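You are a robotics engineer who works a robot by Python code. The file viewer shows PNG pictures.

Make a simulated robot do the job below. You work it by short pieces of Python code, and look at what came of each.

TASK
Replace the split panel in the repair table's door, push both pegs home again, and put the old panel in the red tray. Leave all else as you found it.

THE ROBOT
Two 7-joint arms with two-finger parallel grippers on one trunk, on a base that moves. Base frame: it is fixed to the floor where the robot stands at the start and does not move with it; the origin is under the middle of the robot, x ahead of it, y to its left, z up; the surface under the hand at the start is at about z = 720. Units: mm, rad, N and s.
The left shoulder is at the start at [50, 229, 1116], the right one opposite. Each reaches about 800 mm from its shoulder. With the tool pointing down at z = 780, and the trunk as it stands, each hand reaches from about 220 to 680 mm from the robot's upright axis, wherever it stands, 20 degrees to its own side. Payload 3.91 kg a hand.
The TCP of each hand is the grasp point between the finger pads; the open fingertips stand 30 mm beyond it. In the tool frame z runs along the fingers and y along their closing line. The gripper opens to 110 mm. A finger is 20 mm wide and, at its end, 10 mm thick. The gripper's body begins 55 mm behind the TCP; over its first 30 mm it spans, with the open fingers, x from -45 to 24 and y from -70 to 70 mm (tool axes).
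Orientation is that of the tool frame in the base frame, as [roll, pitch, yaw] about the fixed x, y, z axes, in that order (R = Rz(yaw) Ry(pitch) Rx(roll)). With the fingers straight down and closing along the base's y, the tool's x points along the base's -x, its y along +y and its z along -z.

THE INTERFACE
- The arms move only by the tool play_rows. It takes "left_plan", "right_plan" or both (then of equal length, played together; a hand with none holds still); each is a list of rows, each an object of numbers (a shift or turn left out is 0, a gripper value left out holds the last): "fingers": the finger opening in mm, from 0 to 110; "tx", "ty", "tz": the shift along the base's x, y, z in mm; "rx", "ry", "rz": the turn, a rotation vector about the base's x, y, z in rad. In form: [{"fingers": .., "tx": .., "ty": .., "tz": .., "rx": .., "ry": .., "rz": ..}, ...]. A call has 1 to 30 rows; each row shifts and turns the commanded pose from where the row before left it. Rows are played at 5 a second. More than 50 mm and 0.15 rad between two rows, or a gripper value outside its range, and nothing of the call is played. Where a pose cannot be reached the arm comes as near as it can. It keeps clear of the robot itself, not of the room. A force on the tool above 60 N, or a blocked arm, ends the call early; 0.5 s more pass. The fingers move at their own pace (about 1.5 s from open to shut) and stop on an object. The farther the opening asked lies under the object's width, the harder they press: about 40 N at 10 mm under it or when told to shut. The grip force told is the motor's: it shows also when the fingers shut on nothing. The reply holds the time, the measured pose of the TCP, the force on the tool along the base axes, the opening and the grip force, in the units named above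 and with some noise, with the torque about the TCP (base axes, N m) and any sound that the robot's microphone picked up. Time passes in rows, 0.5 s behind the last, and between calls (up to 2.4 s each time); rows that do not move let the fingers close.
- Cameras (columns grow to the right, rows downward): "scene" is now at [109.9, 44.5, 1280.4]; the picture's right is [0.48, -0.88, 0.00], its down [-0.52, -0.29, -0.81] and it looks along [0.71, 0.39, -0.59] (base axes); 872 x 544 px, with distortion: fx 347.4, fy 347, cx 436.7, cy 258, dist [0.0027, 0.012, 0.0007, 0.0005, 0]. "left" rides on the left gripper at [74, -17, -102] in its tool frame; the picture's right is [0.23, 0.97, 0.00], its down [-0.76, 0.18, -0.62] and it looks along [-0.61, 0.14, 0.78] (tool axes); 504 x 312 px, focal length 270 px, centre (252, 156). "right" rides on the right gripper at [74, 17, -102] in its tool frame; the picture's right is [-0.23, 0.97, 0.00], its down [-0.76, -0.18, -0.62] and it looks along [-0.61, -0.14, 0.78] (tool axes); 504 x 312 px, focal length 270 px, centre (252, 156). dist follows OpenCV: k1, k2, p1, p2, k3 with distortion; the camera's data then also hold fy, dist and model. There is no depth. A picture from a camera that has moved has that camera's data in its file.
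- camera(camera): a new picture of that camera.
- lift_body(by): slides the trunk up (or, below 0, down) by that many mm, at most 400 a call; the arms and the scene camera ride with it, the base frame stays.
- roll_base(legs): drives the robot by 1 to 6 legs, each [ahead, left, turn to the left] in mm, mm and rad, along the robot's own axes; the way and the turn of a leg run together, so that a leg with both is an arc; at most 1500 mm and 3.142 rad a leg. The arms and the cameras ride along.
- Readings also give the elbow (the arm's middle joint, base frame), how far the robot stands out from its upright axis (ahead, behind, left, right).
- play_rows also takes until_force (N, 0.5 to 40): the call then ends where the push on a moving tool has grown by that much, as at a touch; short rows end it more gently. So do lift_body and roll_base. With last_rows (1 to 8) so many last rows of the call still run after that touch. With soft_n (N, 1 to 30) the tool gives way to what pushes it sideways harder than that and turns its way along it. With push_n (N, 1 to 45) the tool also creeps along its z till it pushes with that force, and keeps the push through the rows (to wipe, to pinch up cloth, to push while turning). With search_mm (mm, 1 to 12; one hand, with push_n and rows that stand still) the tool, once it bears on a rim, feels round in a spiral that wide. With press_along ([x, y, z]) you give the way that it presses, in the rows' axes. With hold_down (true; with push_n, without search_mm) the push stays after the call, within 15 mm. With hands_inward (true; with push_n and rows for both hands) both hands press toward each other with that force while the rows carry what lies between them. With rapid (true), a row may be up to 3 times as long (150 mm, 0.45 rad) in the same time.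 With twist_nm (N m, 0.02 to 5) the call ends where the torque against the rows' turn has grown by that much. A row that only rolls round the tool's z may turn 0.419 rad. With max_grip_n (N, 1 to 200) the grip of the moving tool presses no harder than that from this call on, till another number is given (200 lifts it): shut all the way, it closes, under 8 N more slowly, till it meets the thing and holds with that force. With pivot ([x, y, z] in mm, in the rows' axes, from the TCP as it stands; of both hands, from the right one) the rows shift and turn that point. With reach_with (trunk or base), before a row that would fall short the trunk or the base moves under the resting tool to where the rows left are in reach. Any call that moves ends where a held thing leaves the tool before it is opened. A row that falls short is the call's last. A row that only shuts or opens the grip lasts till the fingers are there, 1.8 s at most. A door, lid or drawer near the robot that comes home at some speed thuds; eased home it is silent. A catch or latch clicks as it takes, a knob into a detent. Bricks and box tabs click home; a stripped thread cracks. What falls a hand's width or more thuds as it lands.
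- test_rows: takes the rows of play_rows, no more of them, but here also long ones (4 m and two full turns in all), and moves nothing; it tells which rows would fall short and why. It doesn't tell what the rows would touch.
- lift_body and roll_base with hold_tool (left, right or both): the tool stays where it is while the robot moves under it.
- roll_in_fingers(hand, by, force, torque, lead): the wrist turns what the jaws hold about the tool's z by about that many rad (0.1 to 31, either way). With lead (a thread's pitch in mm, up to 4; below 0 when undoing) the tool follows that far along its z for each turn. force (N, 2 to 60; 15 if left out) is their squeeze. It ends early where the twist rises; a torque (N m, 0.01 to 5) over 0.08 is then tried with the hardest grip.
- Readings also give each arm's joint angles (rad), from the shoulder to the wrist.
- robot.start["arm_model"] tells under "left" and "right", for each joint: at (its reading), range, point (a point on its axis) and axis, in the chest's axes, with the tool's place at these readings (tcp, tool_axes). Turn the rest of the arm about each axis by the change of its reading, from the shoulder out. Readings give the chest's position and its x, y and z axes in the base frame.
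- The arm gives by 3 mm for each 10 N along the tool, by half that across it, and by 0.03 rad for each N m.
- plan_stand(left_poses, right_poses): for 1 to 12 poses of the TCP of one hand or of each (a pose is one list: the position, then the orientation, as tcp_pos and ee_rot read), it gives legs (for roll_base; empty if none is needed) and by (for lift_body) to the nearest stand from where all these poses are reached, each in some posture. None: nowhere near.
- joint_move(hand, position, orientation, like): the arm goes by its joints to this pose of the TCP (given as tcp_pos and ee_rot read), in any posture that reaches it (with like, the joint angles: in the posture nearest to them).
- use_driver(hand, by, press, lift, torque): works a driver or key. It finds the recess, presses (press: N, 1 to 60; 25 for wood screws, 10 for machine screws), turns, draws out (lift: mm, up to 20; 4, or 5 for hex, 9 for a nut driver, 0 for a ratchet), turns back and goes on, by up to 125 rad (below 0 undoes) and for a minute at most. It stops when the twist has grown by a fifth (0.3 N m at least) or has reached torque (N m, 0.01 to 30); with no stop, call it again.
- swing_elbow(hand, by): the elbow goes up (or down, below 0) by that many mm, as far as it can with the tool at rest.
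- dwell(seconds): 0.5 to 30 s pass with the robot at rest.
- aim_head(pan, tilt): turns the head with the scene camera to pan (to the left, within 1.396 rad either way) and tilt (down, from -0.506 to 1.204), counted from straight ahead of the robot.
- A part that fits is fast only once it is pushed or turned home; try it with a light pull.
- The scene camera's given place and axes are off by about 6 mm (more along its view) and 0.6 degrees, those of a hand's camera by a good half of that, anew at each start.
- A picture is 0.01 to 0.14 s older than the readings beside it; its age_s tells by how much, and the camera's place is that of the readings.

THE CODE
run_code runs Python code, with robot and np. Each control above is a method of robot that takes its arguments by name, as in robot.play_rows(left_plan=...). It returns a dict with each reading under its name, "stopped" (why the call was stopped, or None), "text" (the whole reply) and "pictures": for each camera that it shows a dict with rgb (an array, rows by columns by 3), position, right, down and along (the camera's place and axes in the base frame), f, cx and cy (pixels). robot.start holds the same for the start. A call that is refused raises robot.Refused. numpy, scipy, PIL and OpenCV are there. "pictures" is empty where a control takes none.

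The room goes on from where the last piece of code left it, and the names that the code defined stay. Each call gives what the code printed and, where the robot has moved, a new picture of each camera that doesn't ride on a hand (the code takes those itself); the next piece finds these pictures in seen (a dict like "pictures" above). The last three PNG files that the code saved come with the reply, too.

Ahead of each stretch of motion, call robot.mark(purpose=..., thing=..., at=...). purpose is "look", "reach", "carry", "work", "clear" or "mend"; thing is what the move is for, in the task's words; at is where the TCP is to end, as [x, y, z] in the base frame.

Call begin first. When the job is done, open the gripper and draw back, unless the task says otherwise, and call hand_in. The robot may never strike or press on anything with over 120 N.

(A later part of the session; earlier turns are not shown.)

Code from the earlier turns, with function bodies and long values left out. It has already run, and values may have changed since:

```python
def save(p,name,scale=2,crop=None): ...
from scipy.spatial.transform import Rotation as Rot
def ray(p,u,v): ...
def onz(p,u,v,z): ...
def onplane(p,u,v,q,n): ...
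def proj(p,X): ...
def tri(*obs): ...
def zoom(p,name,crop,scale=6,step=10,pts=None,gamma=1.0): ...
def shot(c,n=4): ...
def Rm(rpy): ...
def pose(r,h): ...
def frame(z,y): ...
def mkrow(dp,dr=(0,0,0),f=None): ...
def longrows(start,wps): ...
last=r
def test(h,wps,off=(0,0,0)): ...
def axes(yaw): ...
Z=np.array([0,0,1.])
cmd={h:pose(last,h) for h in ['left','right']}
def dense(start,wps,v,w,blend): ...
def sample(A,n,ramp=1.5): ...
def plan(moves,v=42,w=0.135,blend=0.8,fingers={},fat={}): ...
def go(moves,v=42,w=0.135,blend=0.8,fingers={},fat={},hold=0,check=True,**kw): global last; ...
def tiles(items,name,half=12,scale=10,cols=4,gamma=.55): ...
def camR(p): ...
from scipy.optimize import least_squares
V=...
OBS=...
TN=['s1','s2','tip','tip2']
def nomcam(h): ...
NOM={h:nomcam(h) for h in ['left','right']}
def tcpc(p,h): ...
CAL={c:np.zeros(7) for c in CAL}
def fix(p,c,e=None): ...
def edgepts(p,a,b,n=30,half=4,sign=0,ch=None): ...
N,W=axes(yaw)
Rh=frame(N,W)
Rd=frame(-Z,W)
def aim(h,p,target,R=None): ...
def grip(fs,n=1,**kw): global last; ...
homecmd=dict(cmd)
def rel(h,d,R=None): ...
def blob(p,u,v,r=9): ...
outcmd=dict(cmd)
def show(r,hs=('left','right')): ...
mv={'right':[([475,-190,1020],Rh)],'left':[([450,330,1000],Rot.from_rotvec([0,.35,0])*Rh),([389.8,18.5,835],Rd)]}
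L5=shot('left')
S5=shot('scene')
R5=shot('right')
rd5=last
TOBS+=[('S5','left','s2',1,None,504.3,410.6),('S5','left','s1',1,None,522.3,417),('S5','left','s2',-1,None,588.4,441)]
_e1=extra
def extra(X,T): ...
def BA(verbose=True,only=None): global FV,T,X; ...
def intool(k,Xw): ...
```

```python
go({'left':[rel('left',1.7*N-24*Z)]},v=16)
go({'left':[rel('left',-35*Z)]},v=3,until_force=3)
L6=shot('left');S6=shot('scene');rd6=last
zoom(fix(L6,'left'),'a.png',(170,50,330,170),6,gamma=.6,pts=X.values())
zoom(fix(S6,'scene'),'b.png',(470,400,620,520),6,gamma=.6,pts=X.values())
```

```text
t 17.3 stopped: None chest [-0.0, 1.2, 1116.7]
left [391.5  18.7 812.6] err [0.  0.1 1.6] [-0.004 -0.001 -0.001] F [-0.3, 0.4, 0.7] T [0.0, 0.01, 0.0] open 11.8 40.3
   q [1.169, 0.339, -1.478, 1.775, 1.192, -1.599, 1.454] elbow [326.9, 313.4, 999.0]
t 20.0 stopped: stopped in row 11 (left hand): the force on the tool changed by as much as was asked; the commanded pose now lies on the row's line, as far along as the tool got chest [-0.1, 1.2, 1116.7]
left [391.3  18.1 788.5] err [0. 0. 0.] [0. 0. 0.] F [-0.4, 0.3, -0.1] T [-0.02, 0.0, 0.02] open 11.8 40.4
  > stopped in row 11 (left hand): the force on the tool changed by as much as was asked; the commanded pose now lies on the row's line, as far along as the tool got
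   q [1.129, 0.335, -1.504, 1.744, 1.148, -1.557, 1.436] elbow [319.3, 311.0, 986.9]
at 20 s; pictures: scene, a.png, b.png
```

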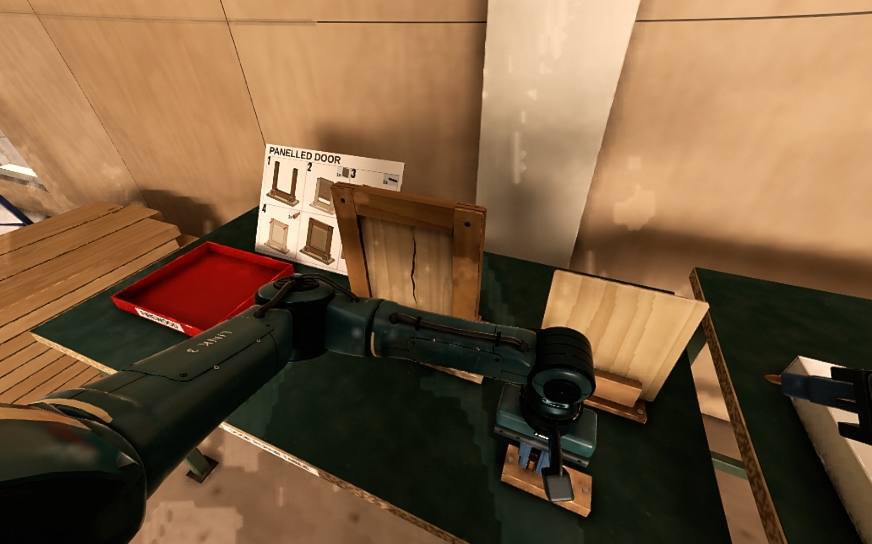

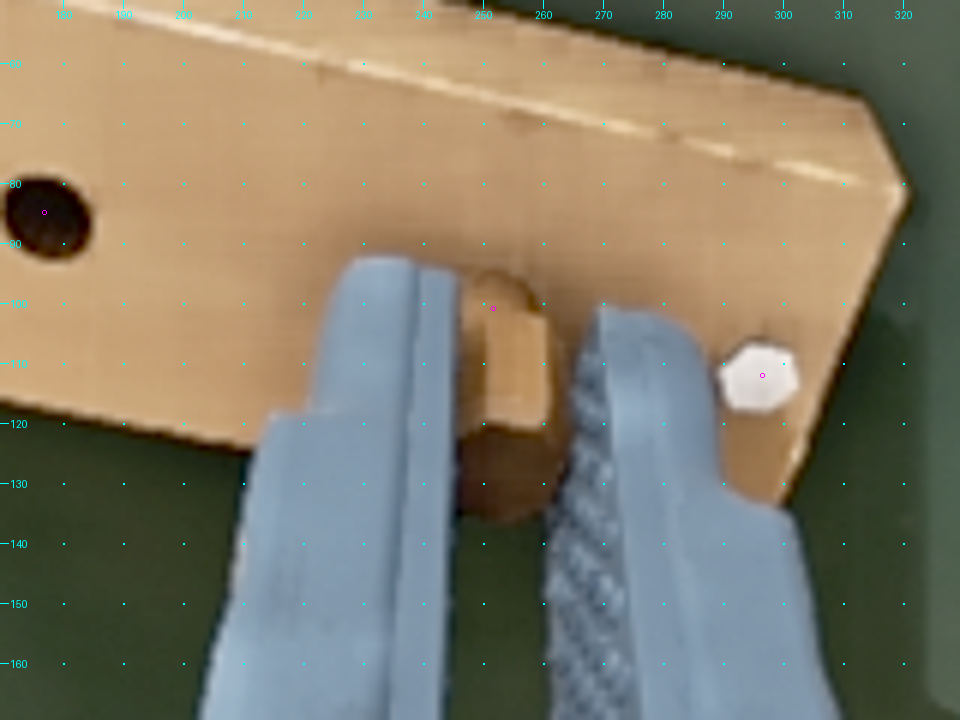

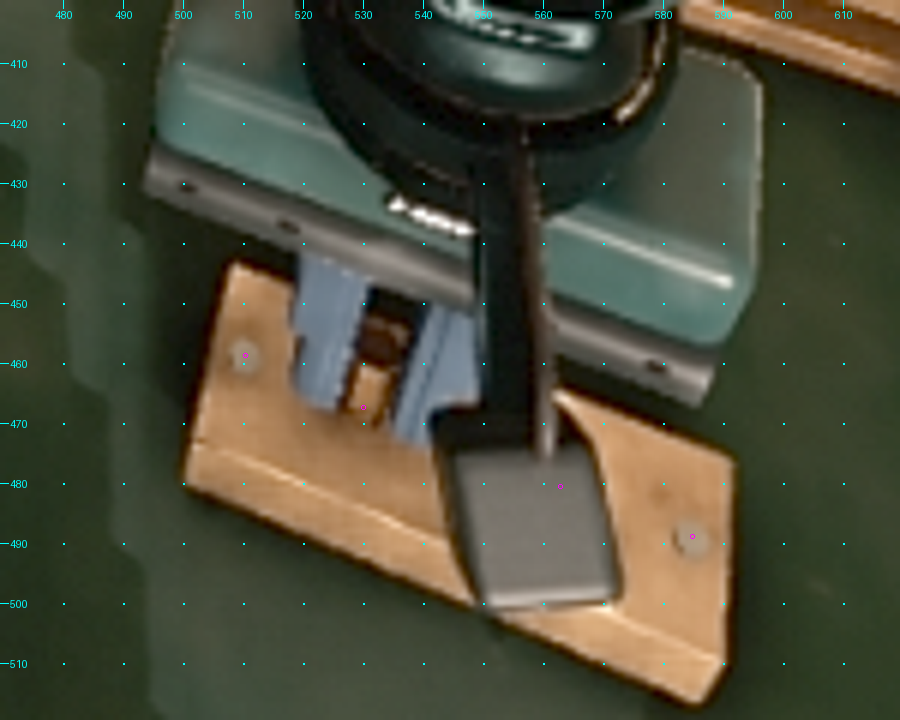

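```python
cmd['left']=(np.array([391.5,18.57,788.3]),Rd); holdercmd=cmd['left']
def go(moves,v=42,w=0.135,blend=0.8,fingers={},fat={},hold=0,check=True,**kw):
    global last
    pl=plan(moves,v,w,blend,fingers,fat)
    for k in pl: pl[k]+= [mkrow((0,0,0)) for i in range(hold)]
    n=len(next(iter(pl.values()))); assert n<=30,n
    if check:
        t=robot.test_rows(**pl)['text']
        if 'every row is in reach' not in t: raise Exception(t)
    last=robot.play_rows(**pl,**kw)
    for h,m in moves.items():
        if not last['stopped']: cmd[h]=(np.array(m[-1][0],float),m[-1][1])
        else:
            A,_=dense(cmd[h],m,v,w,blend); i=np.argmin(np.linalg.norm(A[:,:3]-pose(last,h)[0],axis=1)); cmd[h]=(A[i,:3].copy(),Rot.from_quat(A[i,3:]))
    show(last,list(moves)); return last
Rg=frame(-Z,-N)
C=(X['holeL']+X['holeR'])/2+11*N; C[2]=0; print(C)
path=[rel('left',60*Z),([440,190,1075],Rot.from_rotvec([0,0,1.0])*Rd),(C-30*N+1105*Z,Rg),(C+1082*Z,Rg)]
print(test('left',path+[(C+1035*Z,Rg),(C+1110*Z,Rg),([430,296,1110],Rg),([420,296,765],Rg)]))
robot.mark(purpose='clear',thing='left peg',at=[391,18,850])
grip({'left':30})
robot.mark(purpose='reach',thing='top rail of the door',at=list(C+1035*Z))
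go({'left':path},fingers={'left':50},fat={'left':4},hold=1)
L7=shot('left');S7=shot('scene');rd7=last
zoom(fix(L7,'left'),'a.png',(130,0,380,230),4,gamma=.6,pts=X.values())
zoom(fix(S7,'scene'),'b.png',(310,130,510,260),5,gamma=.6,pts=X.values())
```

```text
[570.115 302.615   0.   ]
every row is in reach
t 20.6 stopped: None chest [-0.0, 1.2, 1116.7]
left [391.3  18.2 788.5] err [-0.2 -0.4  0.2] [-0.006 -0.001 -0.001] F [0.1, -0.2, 1.2] T [0.0, -0.03, -0.01] open 29.7 0.1
  > left_mean force: [-0.14, -0.34, 0.14]
  > right_mean force: [0.08, 0.31, 0.49]
   q [1.129, 0.335, -1.504, 1.744, 1.148, -1.557, 1.436] elbow [319.3, 311.0, 986.9]
t 24.3 stopped: None chest [-0.5, 0.3, 1114.7]
left [ 570.1  302.5 1081.9] err [-0.  -0.1 -0.1] [-0.002 -0.001  0.001] F [-0.2, 0.5, 0.8] T [0.03, 0.0, 0.03] open 49.7 0.1
   q [1.857, 0.653, -1.559, 1.049, 1.682, -1.843, 2.028] elbow [298.2, 399.3, 1189.7]
at 24 s; pictures: scene, a.png, b.png
```

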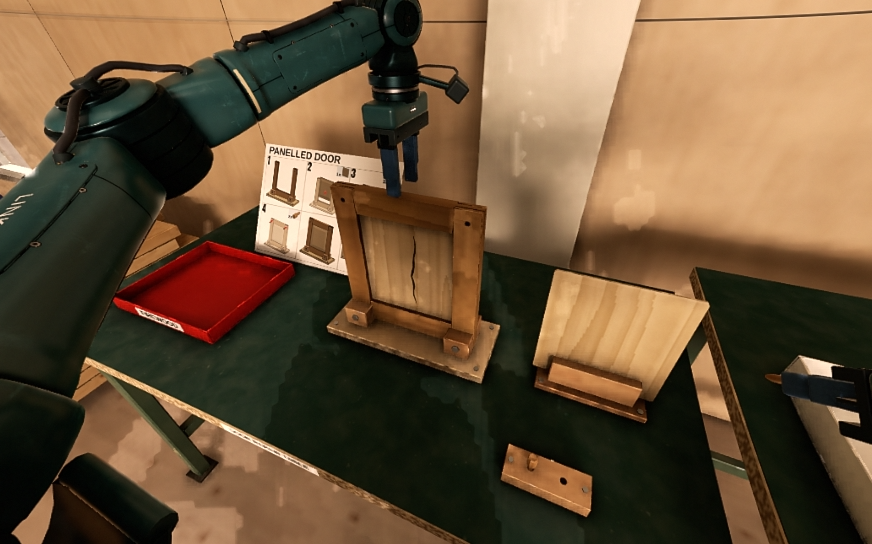

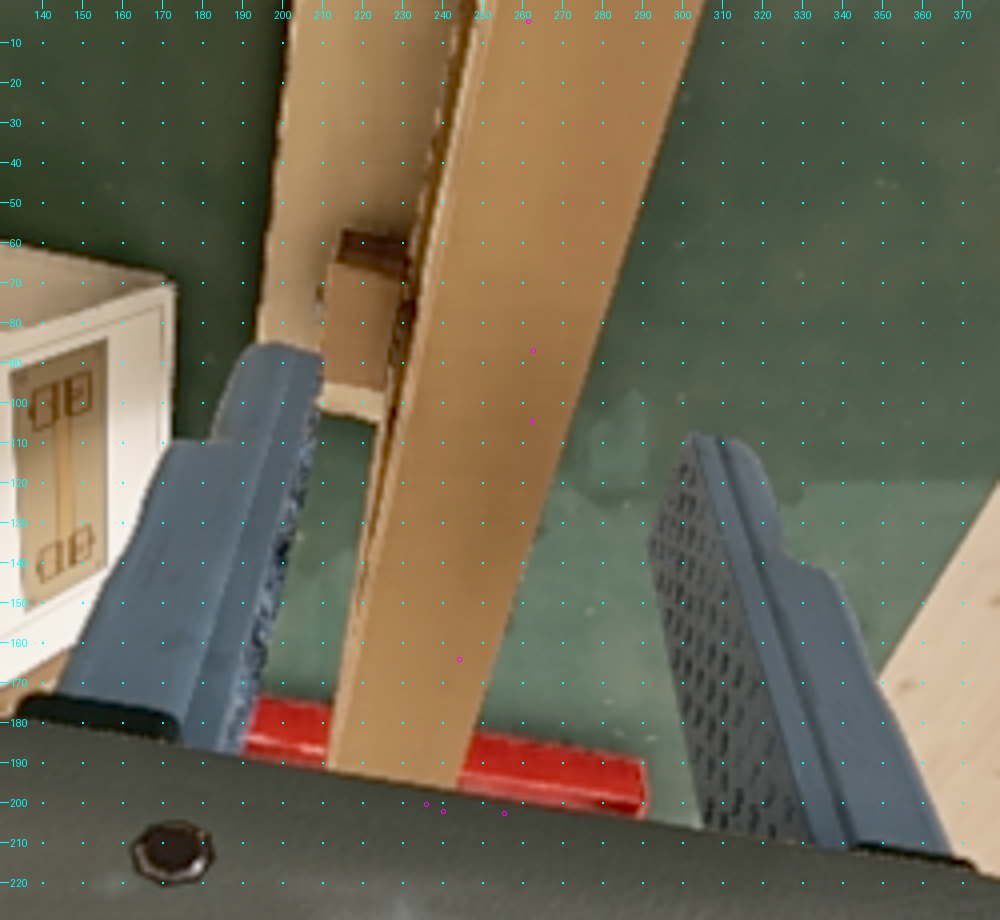

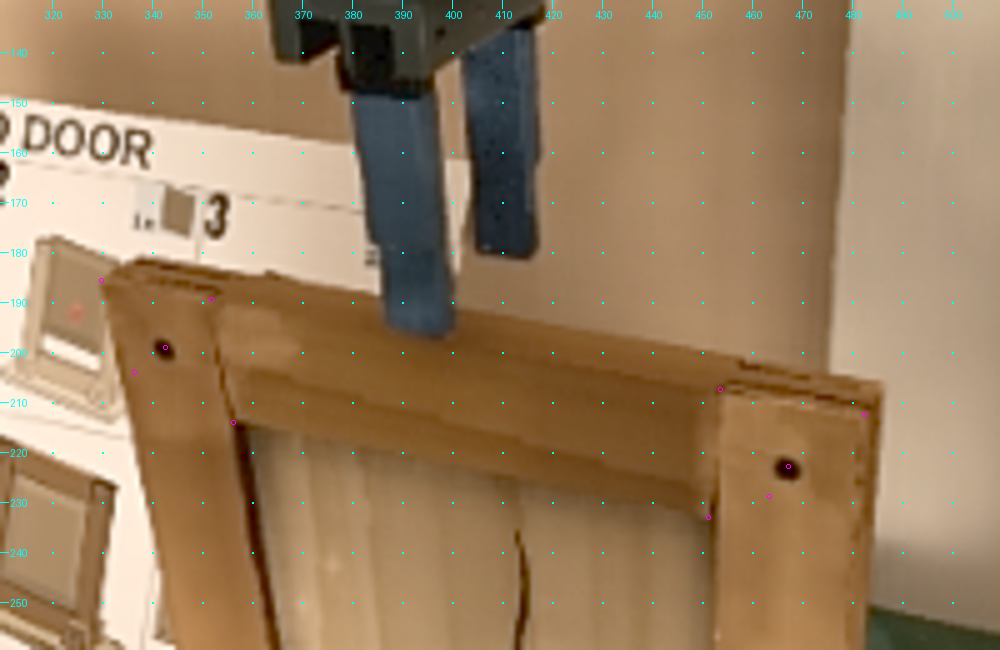

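```python
def D(Q): Q=np.array(Q)-C; return np.array([Q@N,Q@W,Q@Z]).T
def U(n,w,z): return C+n*N+w*W+z*Z
p=fix(L7,'left'); print(D(tcpc(L7,'left')[0]))
for a,b,sg in [((303,5),(248.5,178),0),((247,5),(213,182),-1)]:
    E=edgepts(p,a,b,half=3,sign=sg);Q=D([onz(p,u,v,1037.2) for u,v in E]);c=np.polyfit(Q[:,1],Q[:,0],1);print(c,np.std(np.polyval(c,Q[:,1])-Q[:,0]),Q[[0,-1],1])
    q=fix(NOM['left'],'left');Q=np.array([onz(q,u,v,44.7) for u,v in E]);print('  tool',np.polyfit(Q[:,0],Q[:,1],1))
save(L7,'a.png',2)
```

```text
[   0.075    0.496 1079.597]
[ -0.001 -11.486] 0.13548814951562657 [-55.818  61.888]
  tool [ 0.   12.12]
[ 0.001 14.575] 0.4728358627484913 [-49.628  72.051]
  tool [  0.003 -14.356]
at 24 s; pictures: a.png
```

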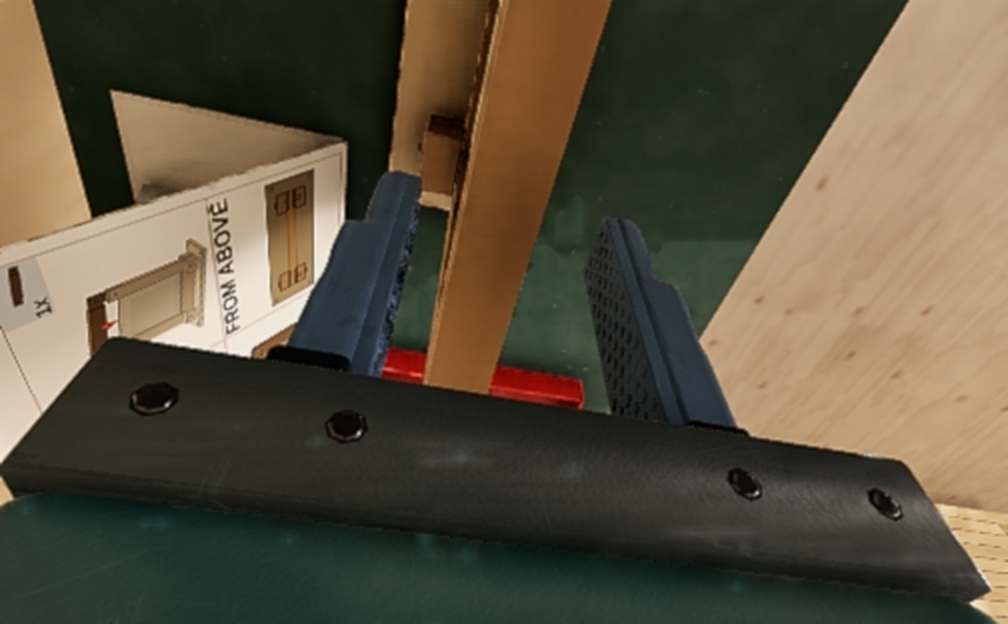

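```python
go({'left':[(U(.6,0,1033),Rg)]},v=20,fingers={'left':38})
grip({'left':0},n=3)
railcmd=cmd['left']
L8=shot('left');S8=shot('scene');rd8=last
print(D(tcpc(L8,'left')[0]))
zoom(fix(L8,'left'),'a.png',(130,0,380,230),4,gamma=.6,pts=X.values())
zoom(fix(S8,'scene'),'b.png',(310,130,510,260),5,gamma=.6,pts=X.values())
```

```text
t 25.4 stopped: None chest [-0.4, 0.4, 1115.1]
left [ 569.9  304.2 1032. ] err [-0.8  1.6 -1. ] [-0.002 -0.001  0.001] F [0.3, 0.2, 1.5] T [0.01, 0.01, -0.01] open 37.8 0.0
   q [1.787, 0.695, -1.597, 1.127, 1.677, -1.742, 2.056] elbow [293.9, 411.3, 1169.6]
t 26.6 stopped: None chest [-0.5, 0.3, 1115.1]
left [ 569.5  304.1 1032.2] err [-1.2  1.5 -0.8] [-0.002 -0.001  0.001] F [-1.4, 1.1, 0.7] T [0.03, 0.04, 0.02] open 23.6 40.1
  > left_mean force: [-0.68, 0.25, 0.06]
  > right_mean force: [0.12, 0.12, -0.18]
   q [1.787, 0.695, -1.597, 1.127, 1.677, -1.744, 2.056] elbow [293.9, 411.3, 1169.6]
[   0.035    0.976 1032.575]
at 27 s; pictures: scene, a.png, b.png
```

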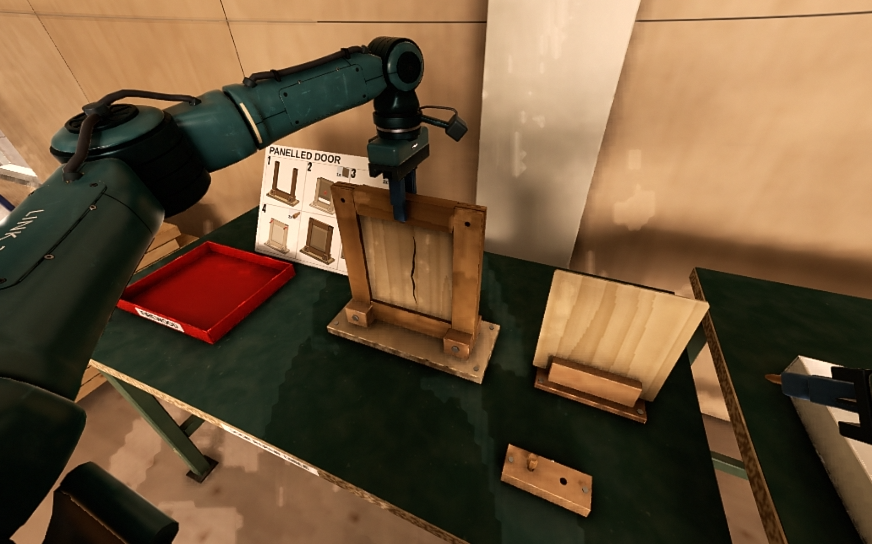

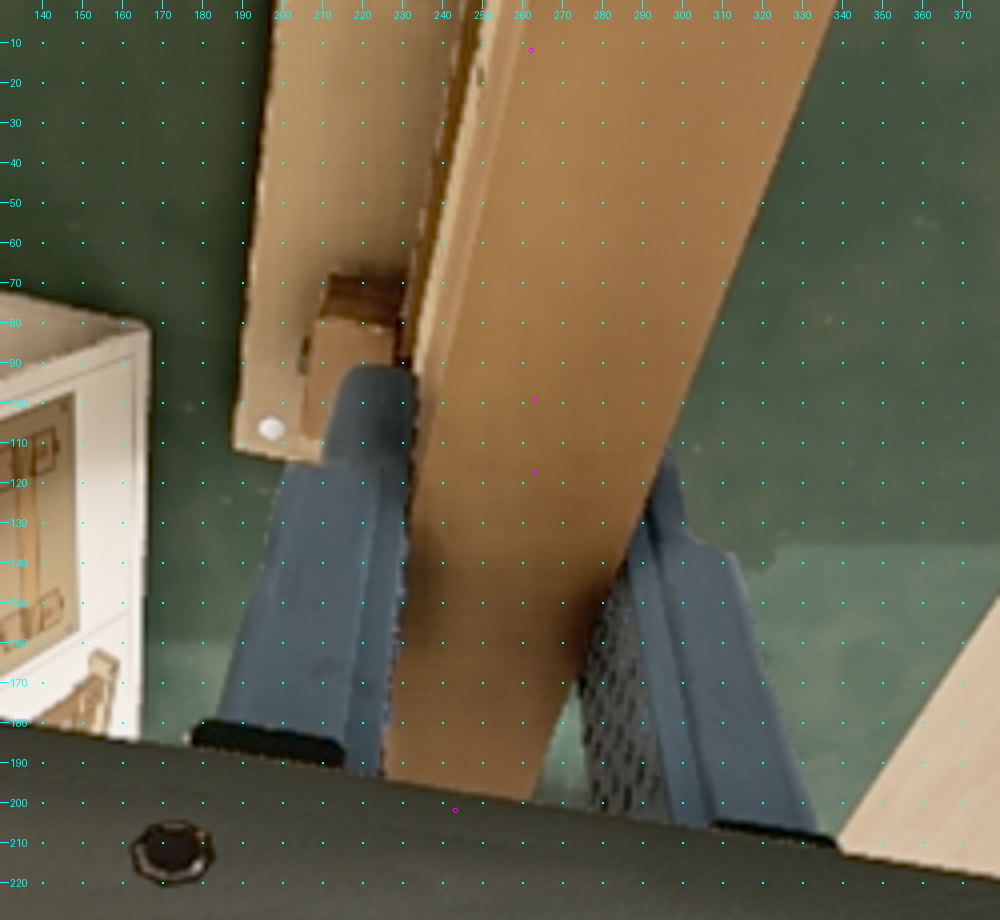

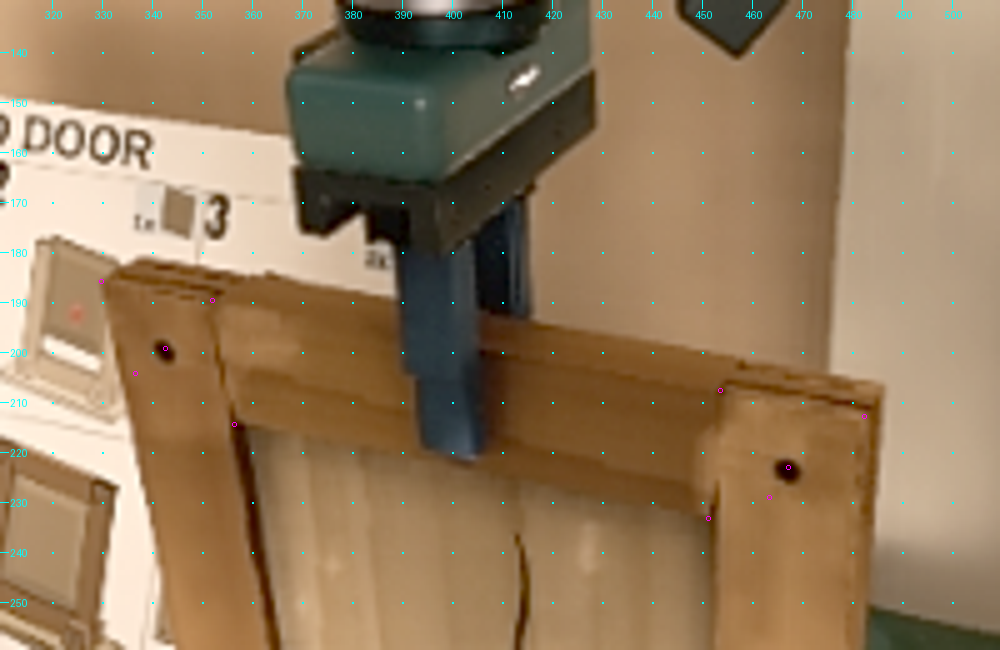

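```python
robot.mark(purpose='work',thing='top rail of the door',at=list(U(.6,0,1100)))
go({'left':[(U(.4,0,1100),Rg)]},v=8,until_force=20)
L9=shot('left');S9=shot('scene');rd9=last
zoom(fix(L9,'left'),'a.png',(130,0,380,230),4,gamma=.6,pts=X.values())
zoom(fix(S9,'scene'),'b.png',(310,130,510,260),6,gamma=.6)
```

```text
t 29.9 stopped: None chest [-0.3, 0.4, 1115.1]
left [ 571.2  304.8 1099.4] err [ 0.7  2.2 -0.6] [-0.002 -0.001  0.001] F [0.0, -0.4, -1.0] T [0.01, -0.02, 0.03] open 23.6 40.2
   q [1.885, 0.627, -1.552, 1.0, 1.682, -1.878, 2.007] elbow [300.9, 397.2, 1197.4]
at 30 s; pictures: scene, a.png, b.png
```

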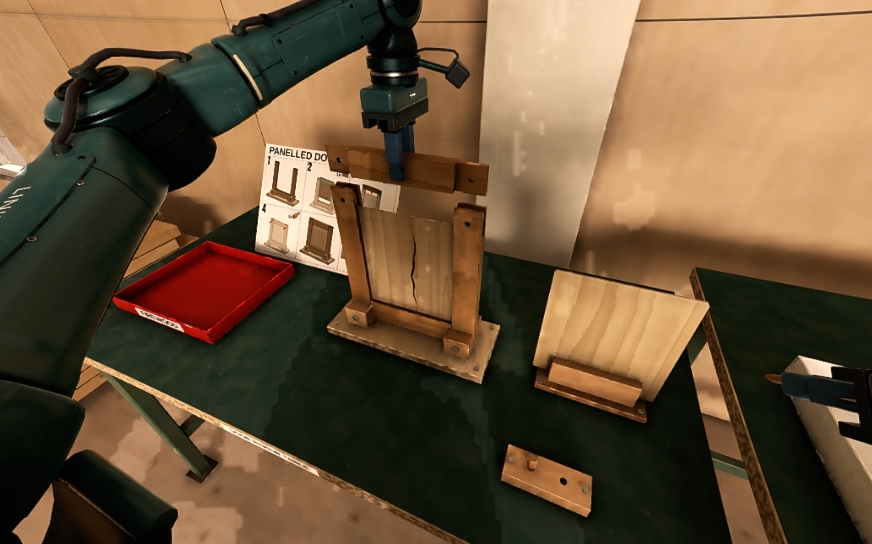

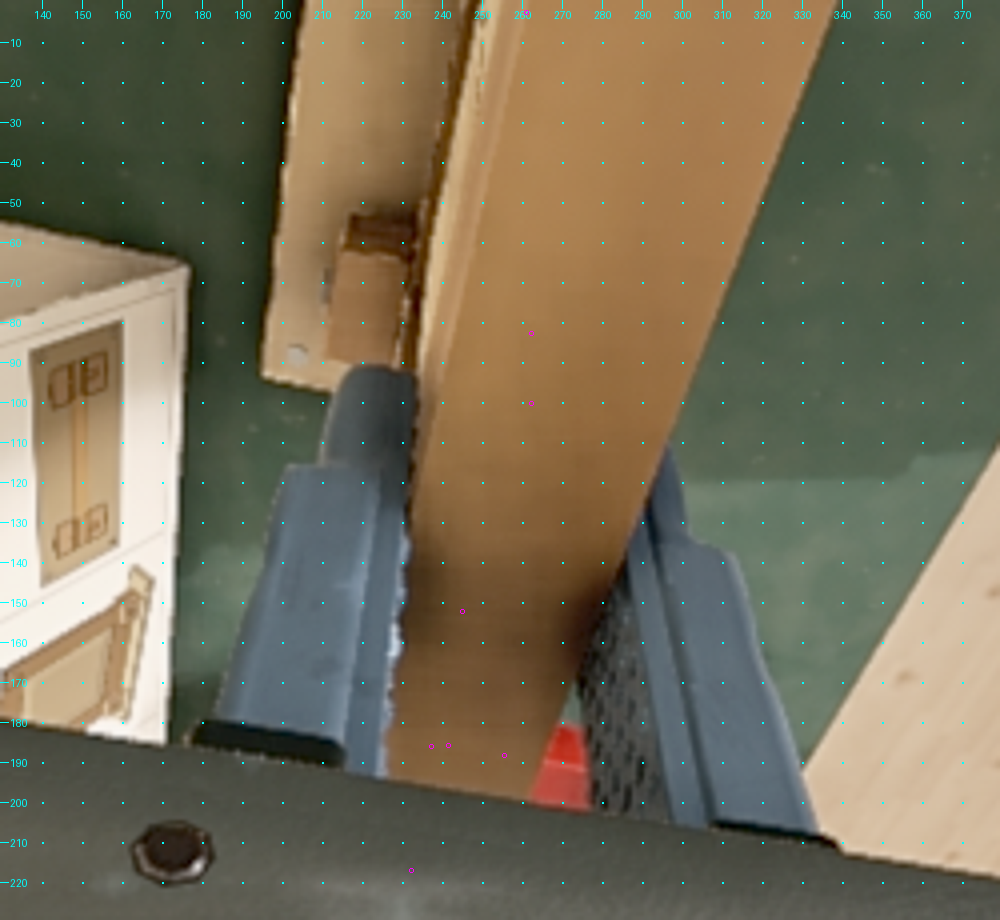

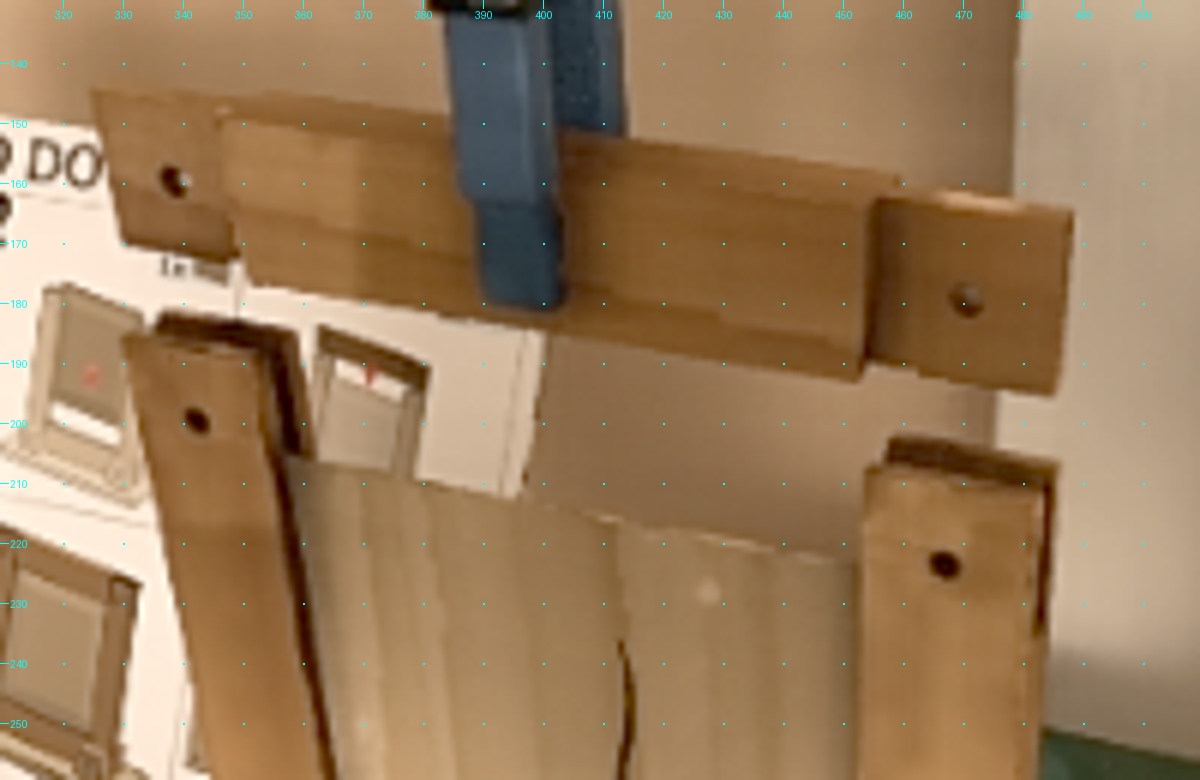

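```python
robot.mark(purpose='carry',thing='top rail of the door',at=list(U(-160,-10,761)))
go({'left':[(U(-135,-5,1095),Rg),(U(-160,-10,776),Rg)]})
go({'left':[rel('left',-24*Z)]},v=2.5,until_force=3)
L10=shot('left');S10=shot('scene');rd10=last
zoom(fix(L10,'left'),'a.png',(130,0,380,230),4,gamma=.6)
zoom(fix(S10,'scene'),'b.png',(280,300,480,450),5,gamma=.6)
```

```text
t 33.1 stopped: None chest [-0.7, -0.2, 1115.6]
left [410.2 286.5 775.9] err [-0.5  0.6 -0.1] [-0.002 -0.001  0.001] F [0.5, 0.1, -2.3] T [-0.02, -0.01, -0.01] open 23.6 40.1
   q [1.384, 1.044, -1.834, 1.866, 1.347, -1.194, 2.491] elbow [217.7, 486.1, 1078.3]
t 35.5 stopped: stopped in row 10 (left hand): the force on the tool changed by as much as was asked; the commanded pose now lies on the row's line, as far along as the tool got chest [-0.8, -0.2, 1115.6]
left [411.  287.1 759. ] err [ 0.3  1.2 -0. ] [-0.002 -0.001  0.001] F [-0.8, -0.4, 0.3] T [-0.01, 0.0, 0.02] open 23.6 40.1
  > stopped in row 10 (left hand): the force on the tool changed by as much as was asked; the commanded pose now lies on the row's line, as far along as the tool got
   q [1.351, 1.03, -1.84, 1.838, 1.326, -1.162, 2.489] elbow [224.2, 488.6, 1071.2]
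at 35 s; pictures: scene, a.png, b.png
```

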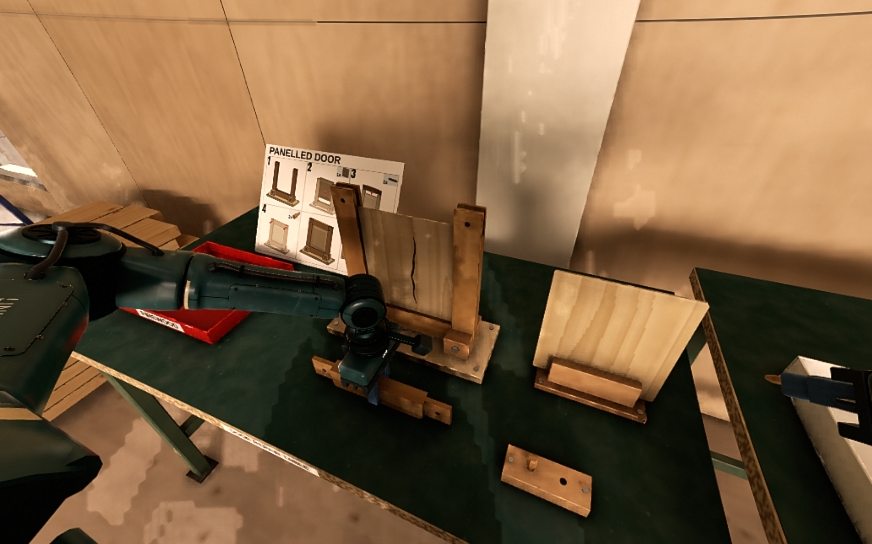

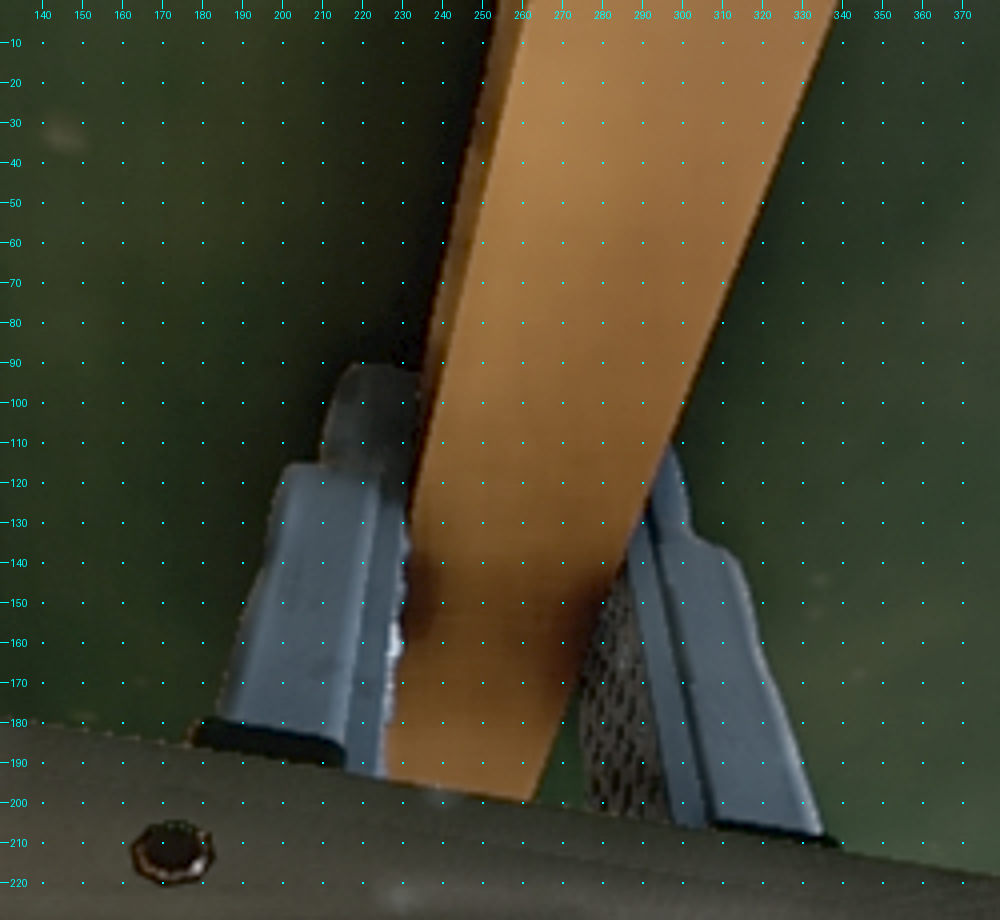

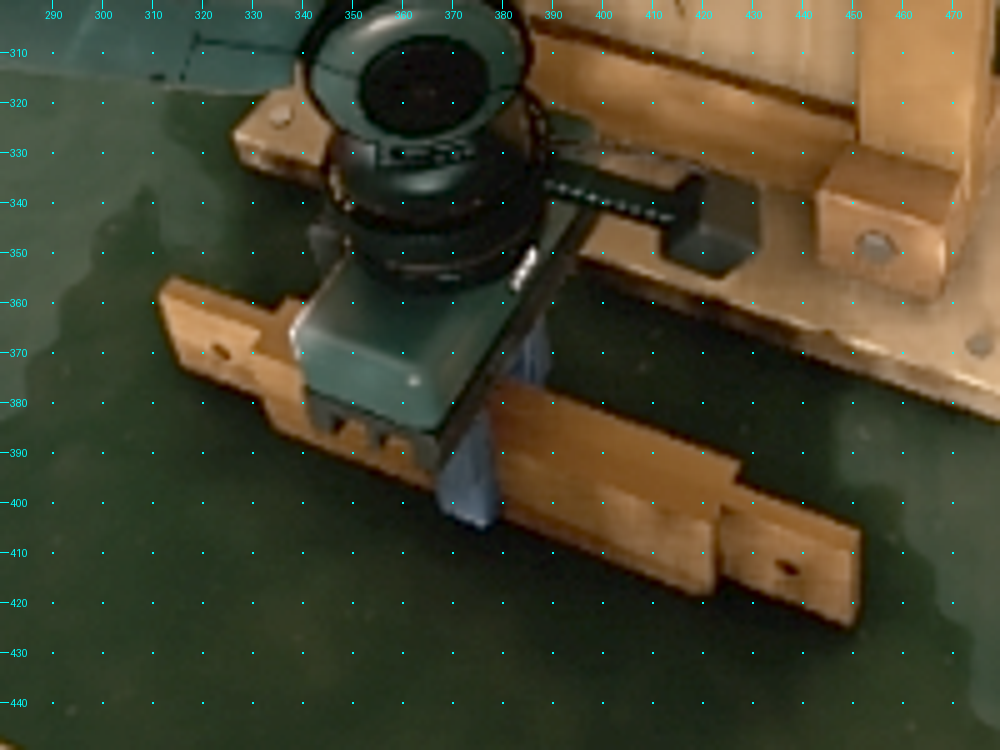

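```python
railtab=cmd['left']
p=fix(S9,'scene')
for uv in [(412,216.5),(440,221),(385,210.5)]: print(D(onplane(p,*uv,U(0,0,0),N)))
robot.mark(purpose='clear',thing='top rail of the door',at=list(U(-160,-10,850)))
grip({'left':44})
robot.mark(purpose='reach',thing='split panel',at=list(U(0,0,995)))
go({'left':[rel('left',90*Z),(U(-125,-5,1060),Rg),(U(-30,0,1068),Rg),(U(.4,0,1050),Rg)]},hold=1)
L11=shot('left');S11=shot('scene');rd11=last
zoom(fix(L11,'left'),'a.png',(130,0,380,230),4,gamma=.6)
zoom(fix(S11,'scene'),'b.png',(100,230,310,355),5,gamma=.6)
zoom(fix(S11,'scene'),'c.png',(520,255,720,435),5,gamma=.6,pts=X.values())
```

```text
[   0.     -13.764 1001.107]
[  -0.     -63.689 1002.846]
[   0.      36.922 1002.583]
t 36.0 stopped: None chest [-0.8, -0.2, 1115.6]
left [411.  287.1 758.9] err [ 0.3  1.2 -0.1] [-0.002 -0.001  0.001] F [0.4, 0.6, -0.5] T [-0.01, -0.01, 0.02] open 43.7 0.1
  > left_mean force: [-0.28, 0.21, 0.02]
  > right_mean force: [-0.16, 0.08, 0.47]
   q [1.351, 1.03, -1.84, 1.838, 1.326, -1.162, 2.489] elbow [224.2, 488.6, 1071.2]
t 38.9 stopped: None chest [-0.8, -0.2, 1115.6]
left [ 571.2  303.4 1051.8] err [0.7 0.8 1.8] [-0.002  0.002  0.001] F [-0.1, 0.1, 0.0] T [0.02, 0.0, 0.01] open 43.7 0.1
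   q [1.817, 0.677, -1.592, 1.098, 1.686, -1.777, 2.044] elbow [297.0, 408.1, 1175.6]
at 39 s; pictures: scene, a.png, b.png, c.png
```

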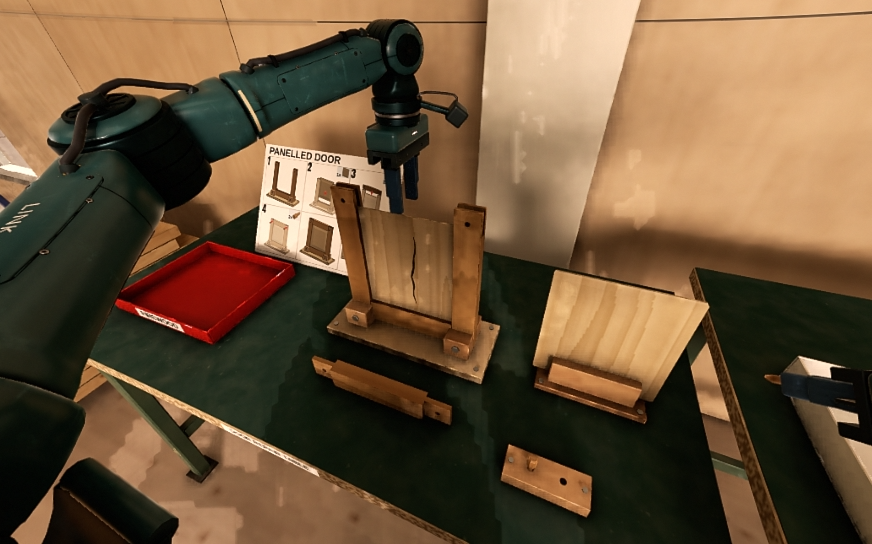

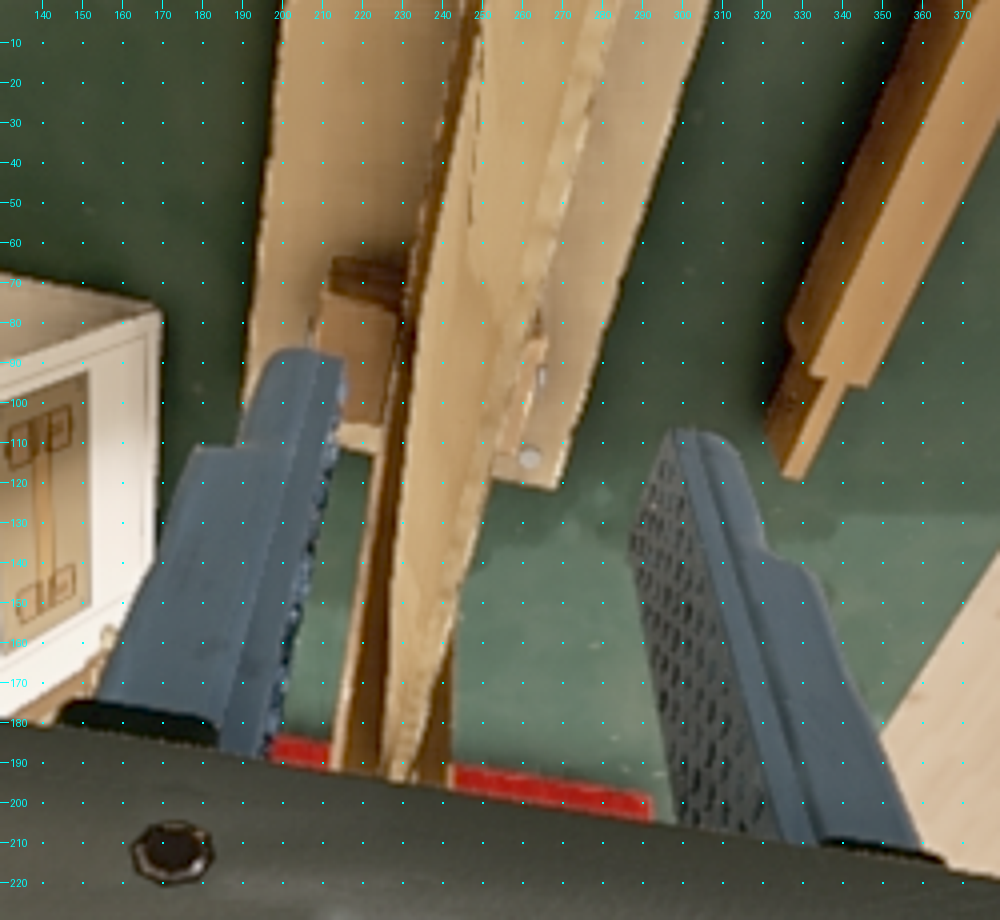

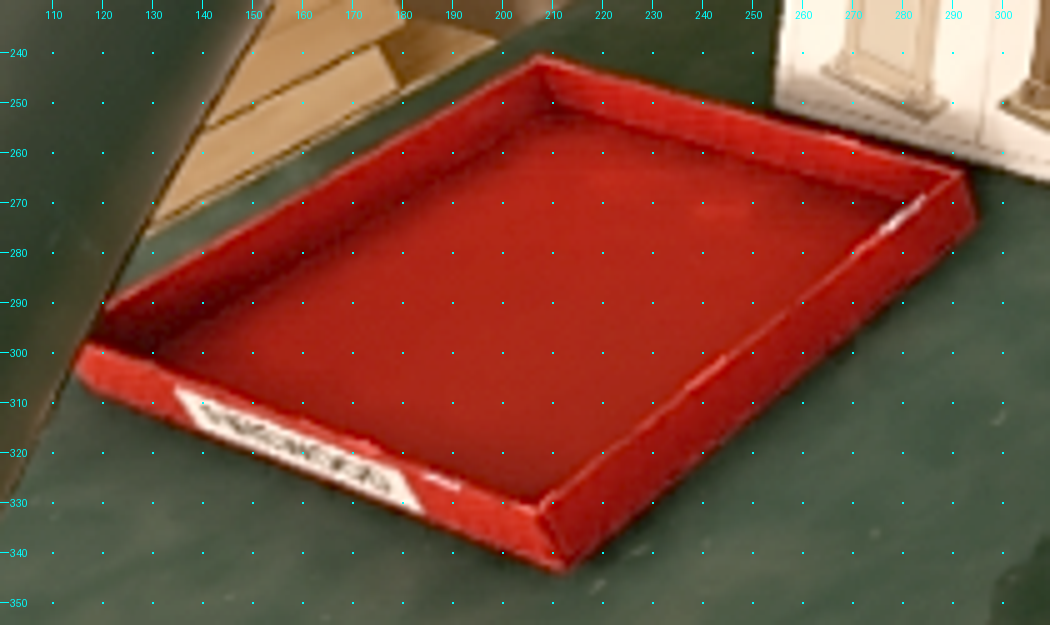

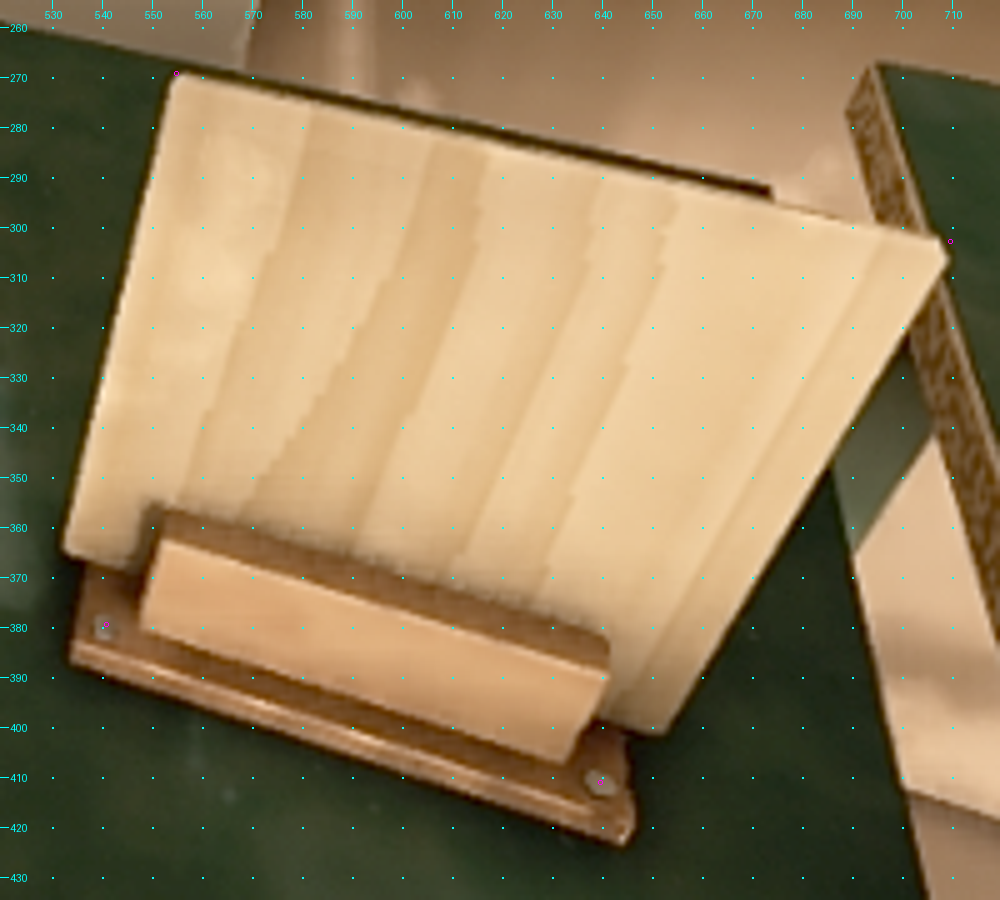

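```python
p=fix(L11,'left')
for uv in [(282.5,5),(276,5),(250,130),(245,130),(233,190),(229,190)]: print(D(onz(p,*uv,1002)))
p=fix(S11,'scene')
b1=onz(p,212,344.5,719);b2=onz(p,295,274.5,719);print(b1,b2)
for z in (748,752):
    print(z,[onz(p,*uv,z).round() for uv in [(207,331.5),(292,264),(207,240.5)]],onz(fix(S6,'scene'),110.5,296.5,z).round())
print('floor far corner',onz(p,211,250.5,722))
print('sheet',onz(p,254.5,251,719),onz(p,309,266.5,719))
n0=(X['pTL']+X['pTR'])/2
for uv in [(532,365),(652.5,401.5)]: print(onplane(p,*uv,n0-3*N,N))
def Rlay(th): return frame(np.cos(th)*W-np.sin(th)*Z,Z)
print(test('left',[(U(0,0,1002),Rg),(U(0,0,1115),Rg),(U(-70,130,1115),Rot.from_rotvec(.3*N)*Rot.from_rotvec(-.5*Z)*Rg),([495,735,1000],Rlay(.42)),([495,735,935],Rlay(.38))]))
```

```text
[  -0.462  -52.306 1002.   ]
[   2.706  -51.559 1002.   ]
[  -1.582   24.105 1002.   ]
[   1.696   24.872 1002.   ]
[  -1.349   83.52  1002.   ]
[   1.795   84.25  1002.   ]
[369.441 666.651 719.   ] [619.329 676.634 719.   ]
748 [array([376., 674., 748.]), array([625., 682., 748.]), array([613., 987., 748.])] [361. 972. 748.]
752 [array([374., 669., 752.]), array([621., 678., 752.]), array([610., 980., 752.])] [360. 965. 752.]
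floor far corner [604.895 974.573 722.   ]
sheet [656.265 862.11  719.   ] [661.537 666.858 719.   ]
[581.35   51.951 727.507]
[ 589.857 -150.477  729.375]
every row is in reach
at 39 s; pictures: scene
```

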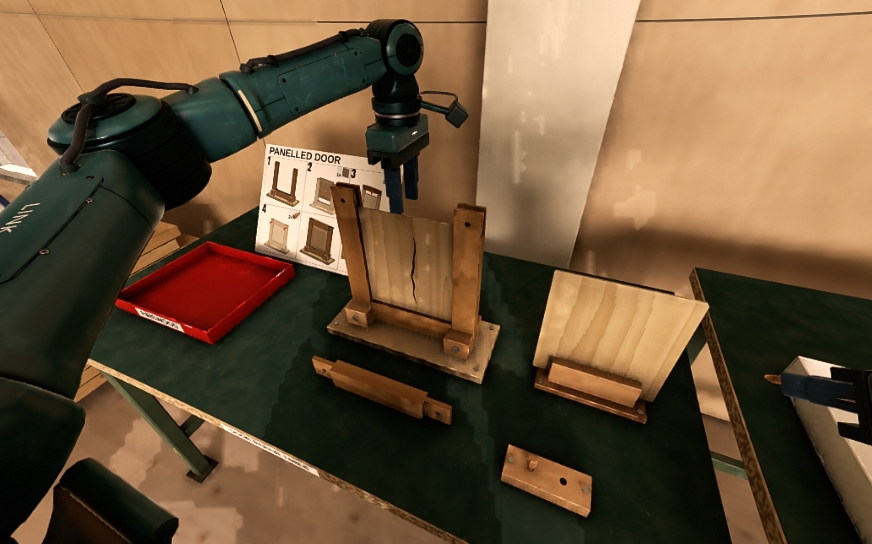

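```python
go({'left':[(U(.4,0,1001),Rg)]},v=20,fingers={'left':22})
grip({'left':0},n=3)
oldcmd=cmd['left']
robot.mark(purpose='work',thing='split panel',at=list(U(.4,0,1278)))
go({'left':[(U(.4,0,1115),Rg)]},v=14)
L12=shot('left');S12=shot('scene');rd12=last
zoom(fix(L12,'left'),'a.png',(130,0,380,230),4,gamma=.6)
zoom(fix(S12,'scene'),'b.png',(300,110,520,350),4,gamma=.6)
```

```text
t 40.1 stopped: None chest [-0.8, -0.2, 1115.6]
left [ 570.5  303.9 1000.3] err [-0.   1.3 -0.7] [-0.002  0.002  0.001] F [-0.9, 0.0, 0.3] T [0.01, 0.02, 0.01] open 21.7 0.1
   q [1.726, 0.712, -1.593, 1.162, 1.653, -1.689, 2.066] elbow [293.8, 415.0, 1154.5]
t 41.3 stopped: None chest [-0.9, -0.2, 1115.6]
left [ 570.2  303.9 1000.3] err [-0.3  1.3 -0.7] [-0.002  0.002  0.001] F [-1.9, 0.2, -0.7] T [0.01, 0.01, -0.02] open 12.2 40.0
  > left_mean force: [-0.74, 0.17, -0.1]
  > right_mean force: [0.11, -0.11, -0.07]
   q [1.726, 0.712, -1.593, 1.162, 1.653, -1.689, 2.066] elbow [295.9, 417.3, 1151.2]
t 43.8 stopped: None chest [-0.6, -0.1, 1115.6]
left [ 570.4  302.9 1116. ] err [-0.1  0.3  1. ] [-0.004  0.001  0.001] F [-0.2, -0.8, -3.4] T [0.02, 0.07, 0.01] open 12.1 39.8
   q [1.913, 0.606, -1.553, 0.96, 1.689, -1.906, 1.991] elbow [303.4, 390.2, 1207.0]
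at 44 s; pictures: scene, a.png, b.png
```

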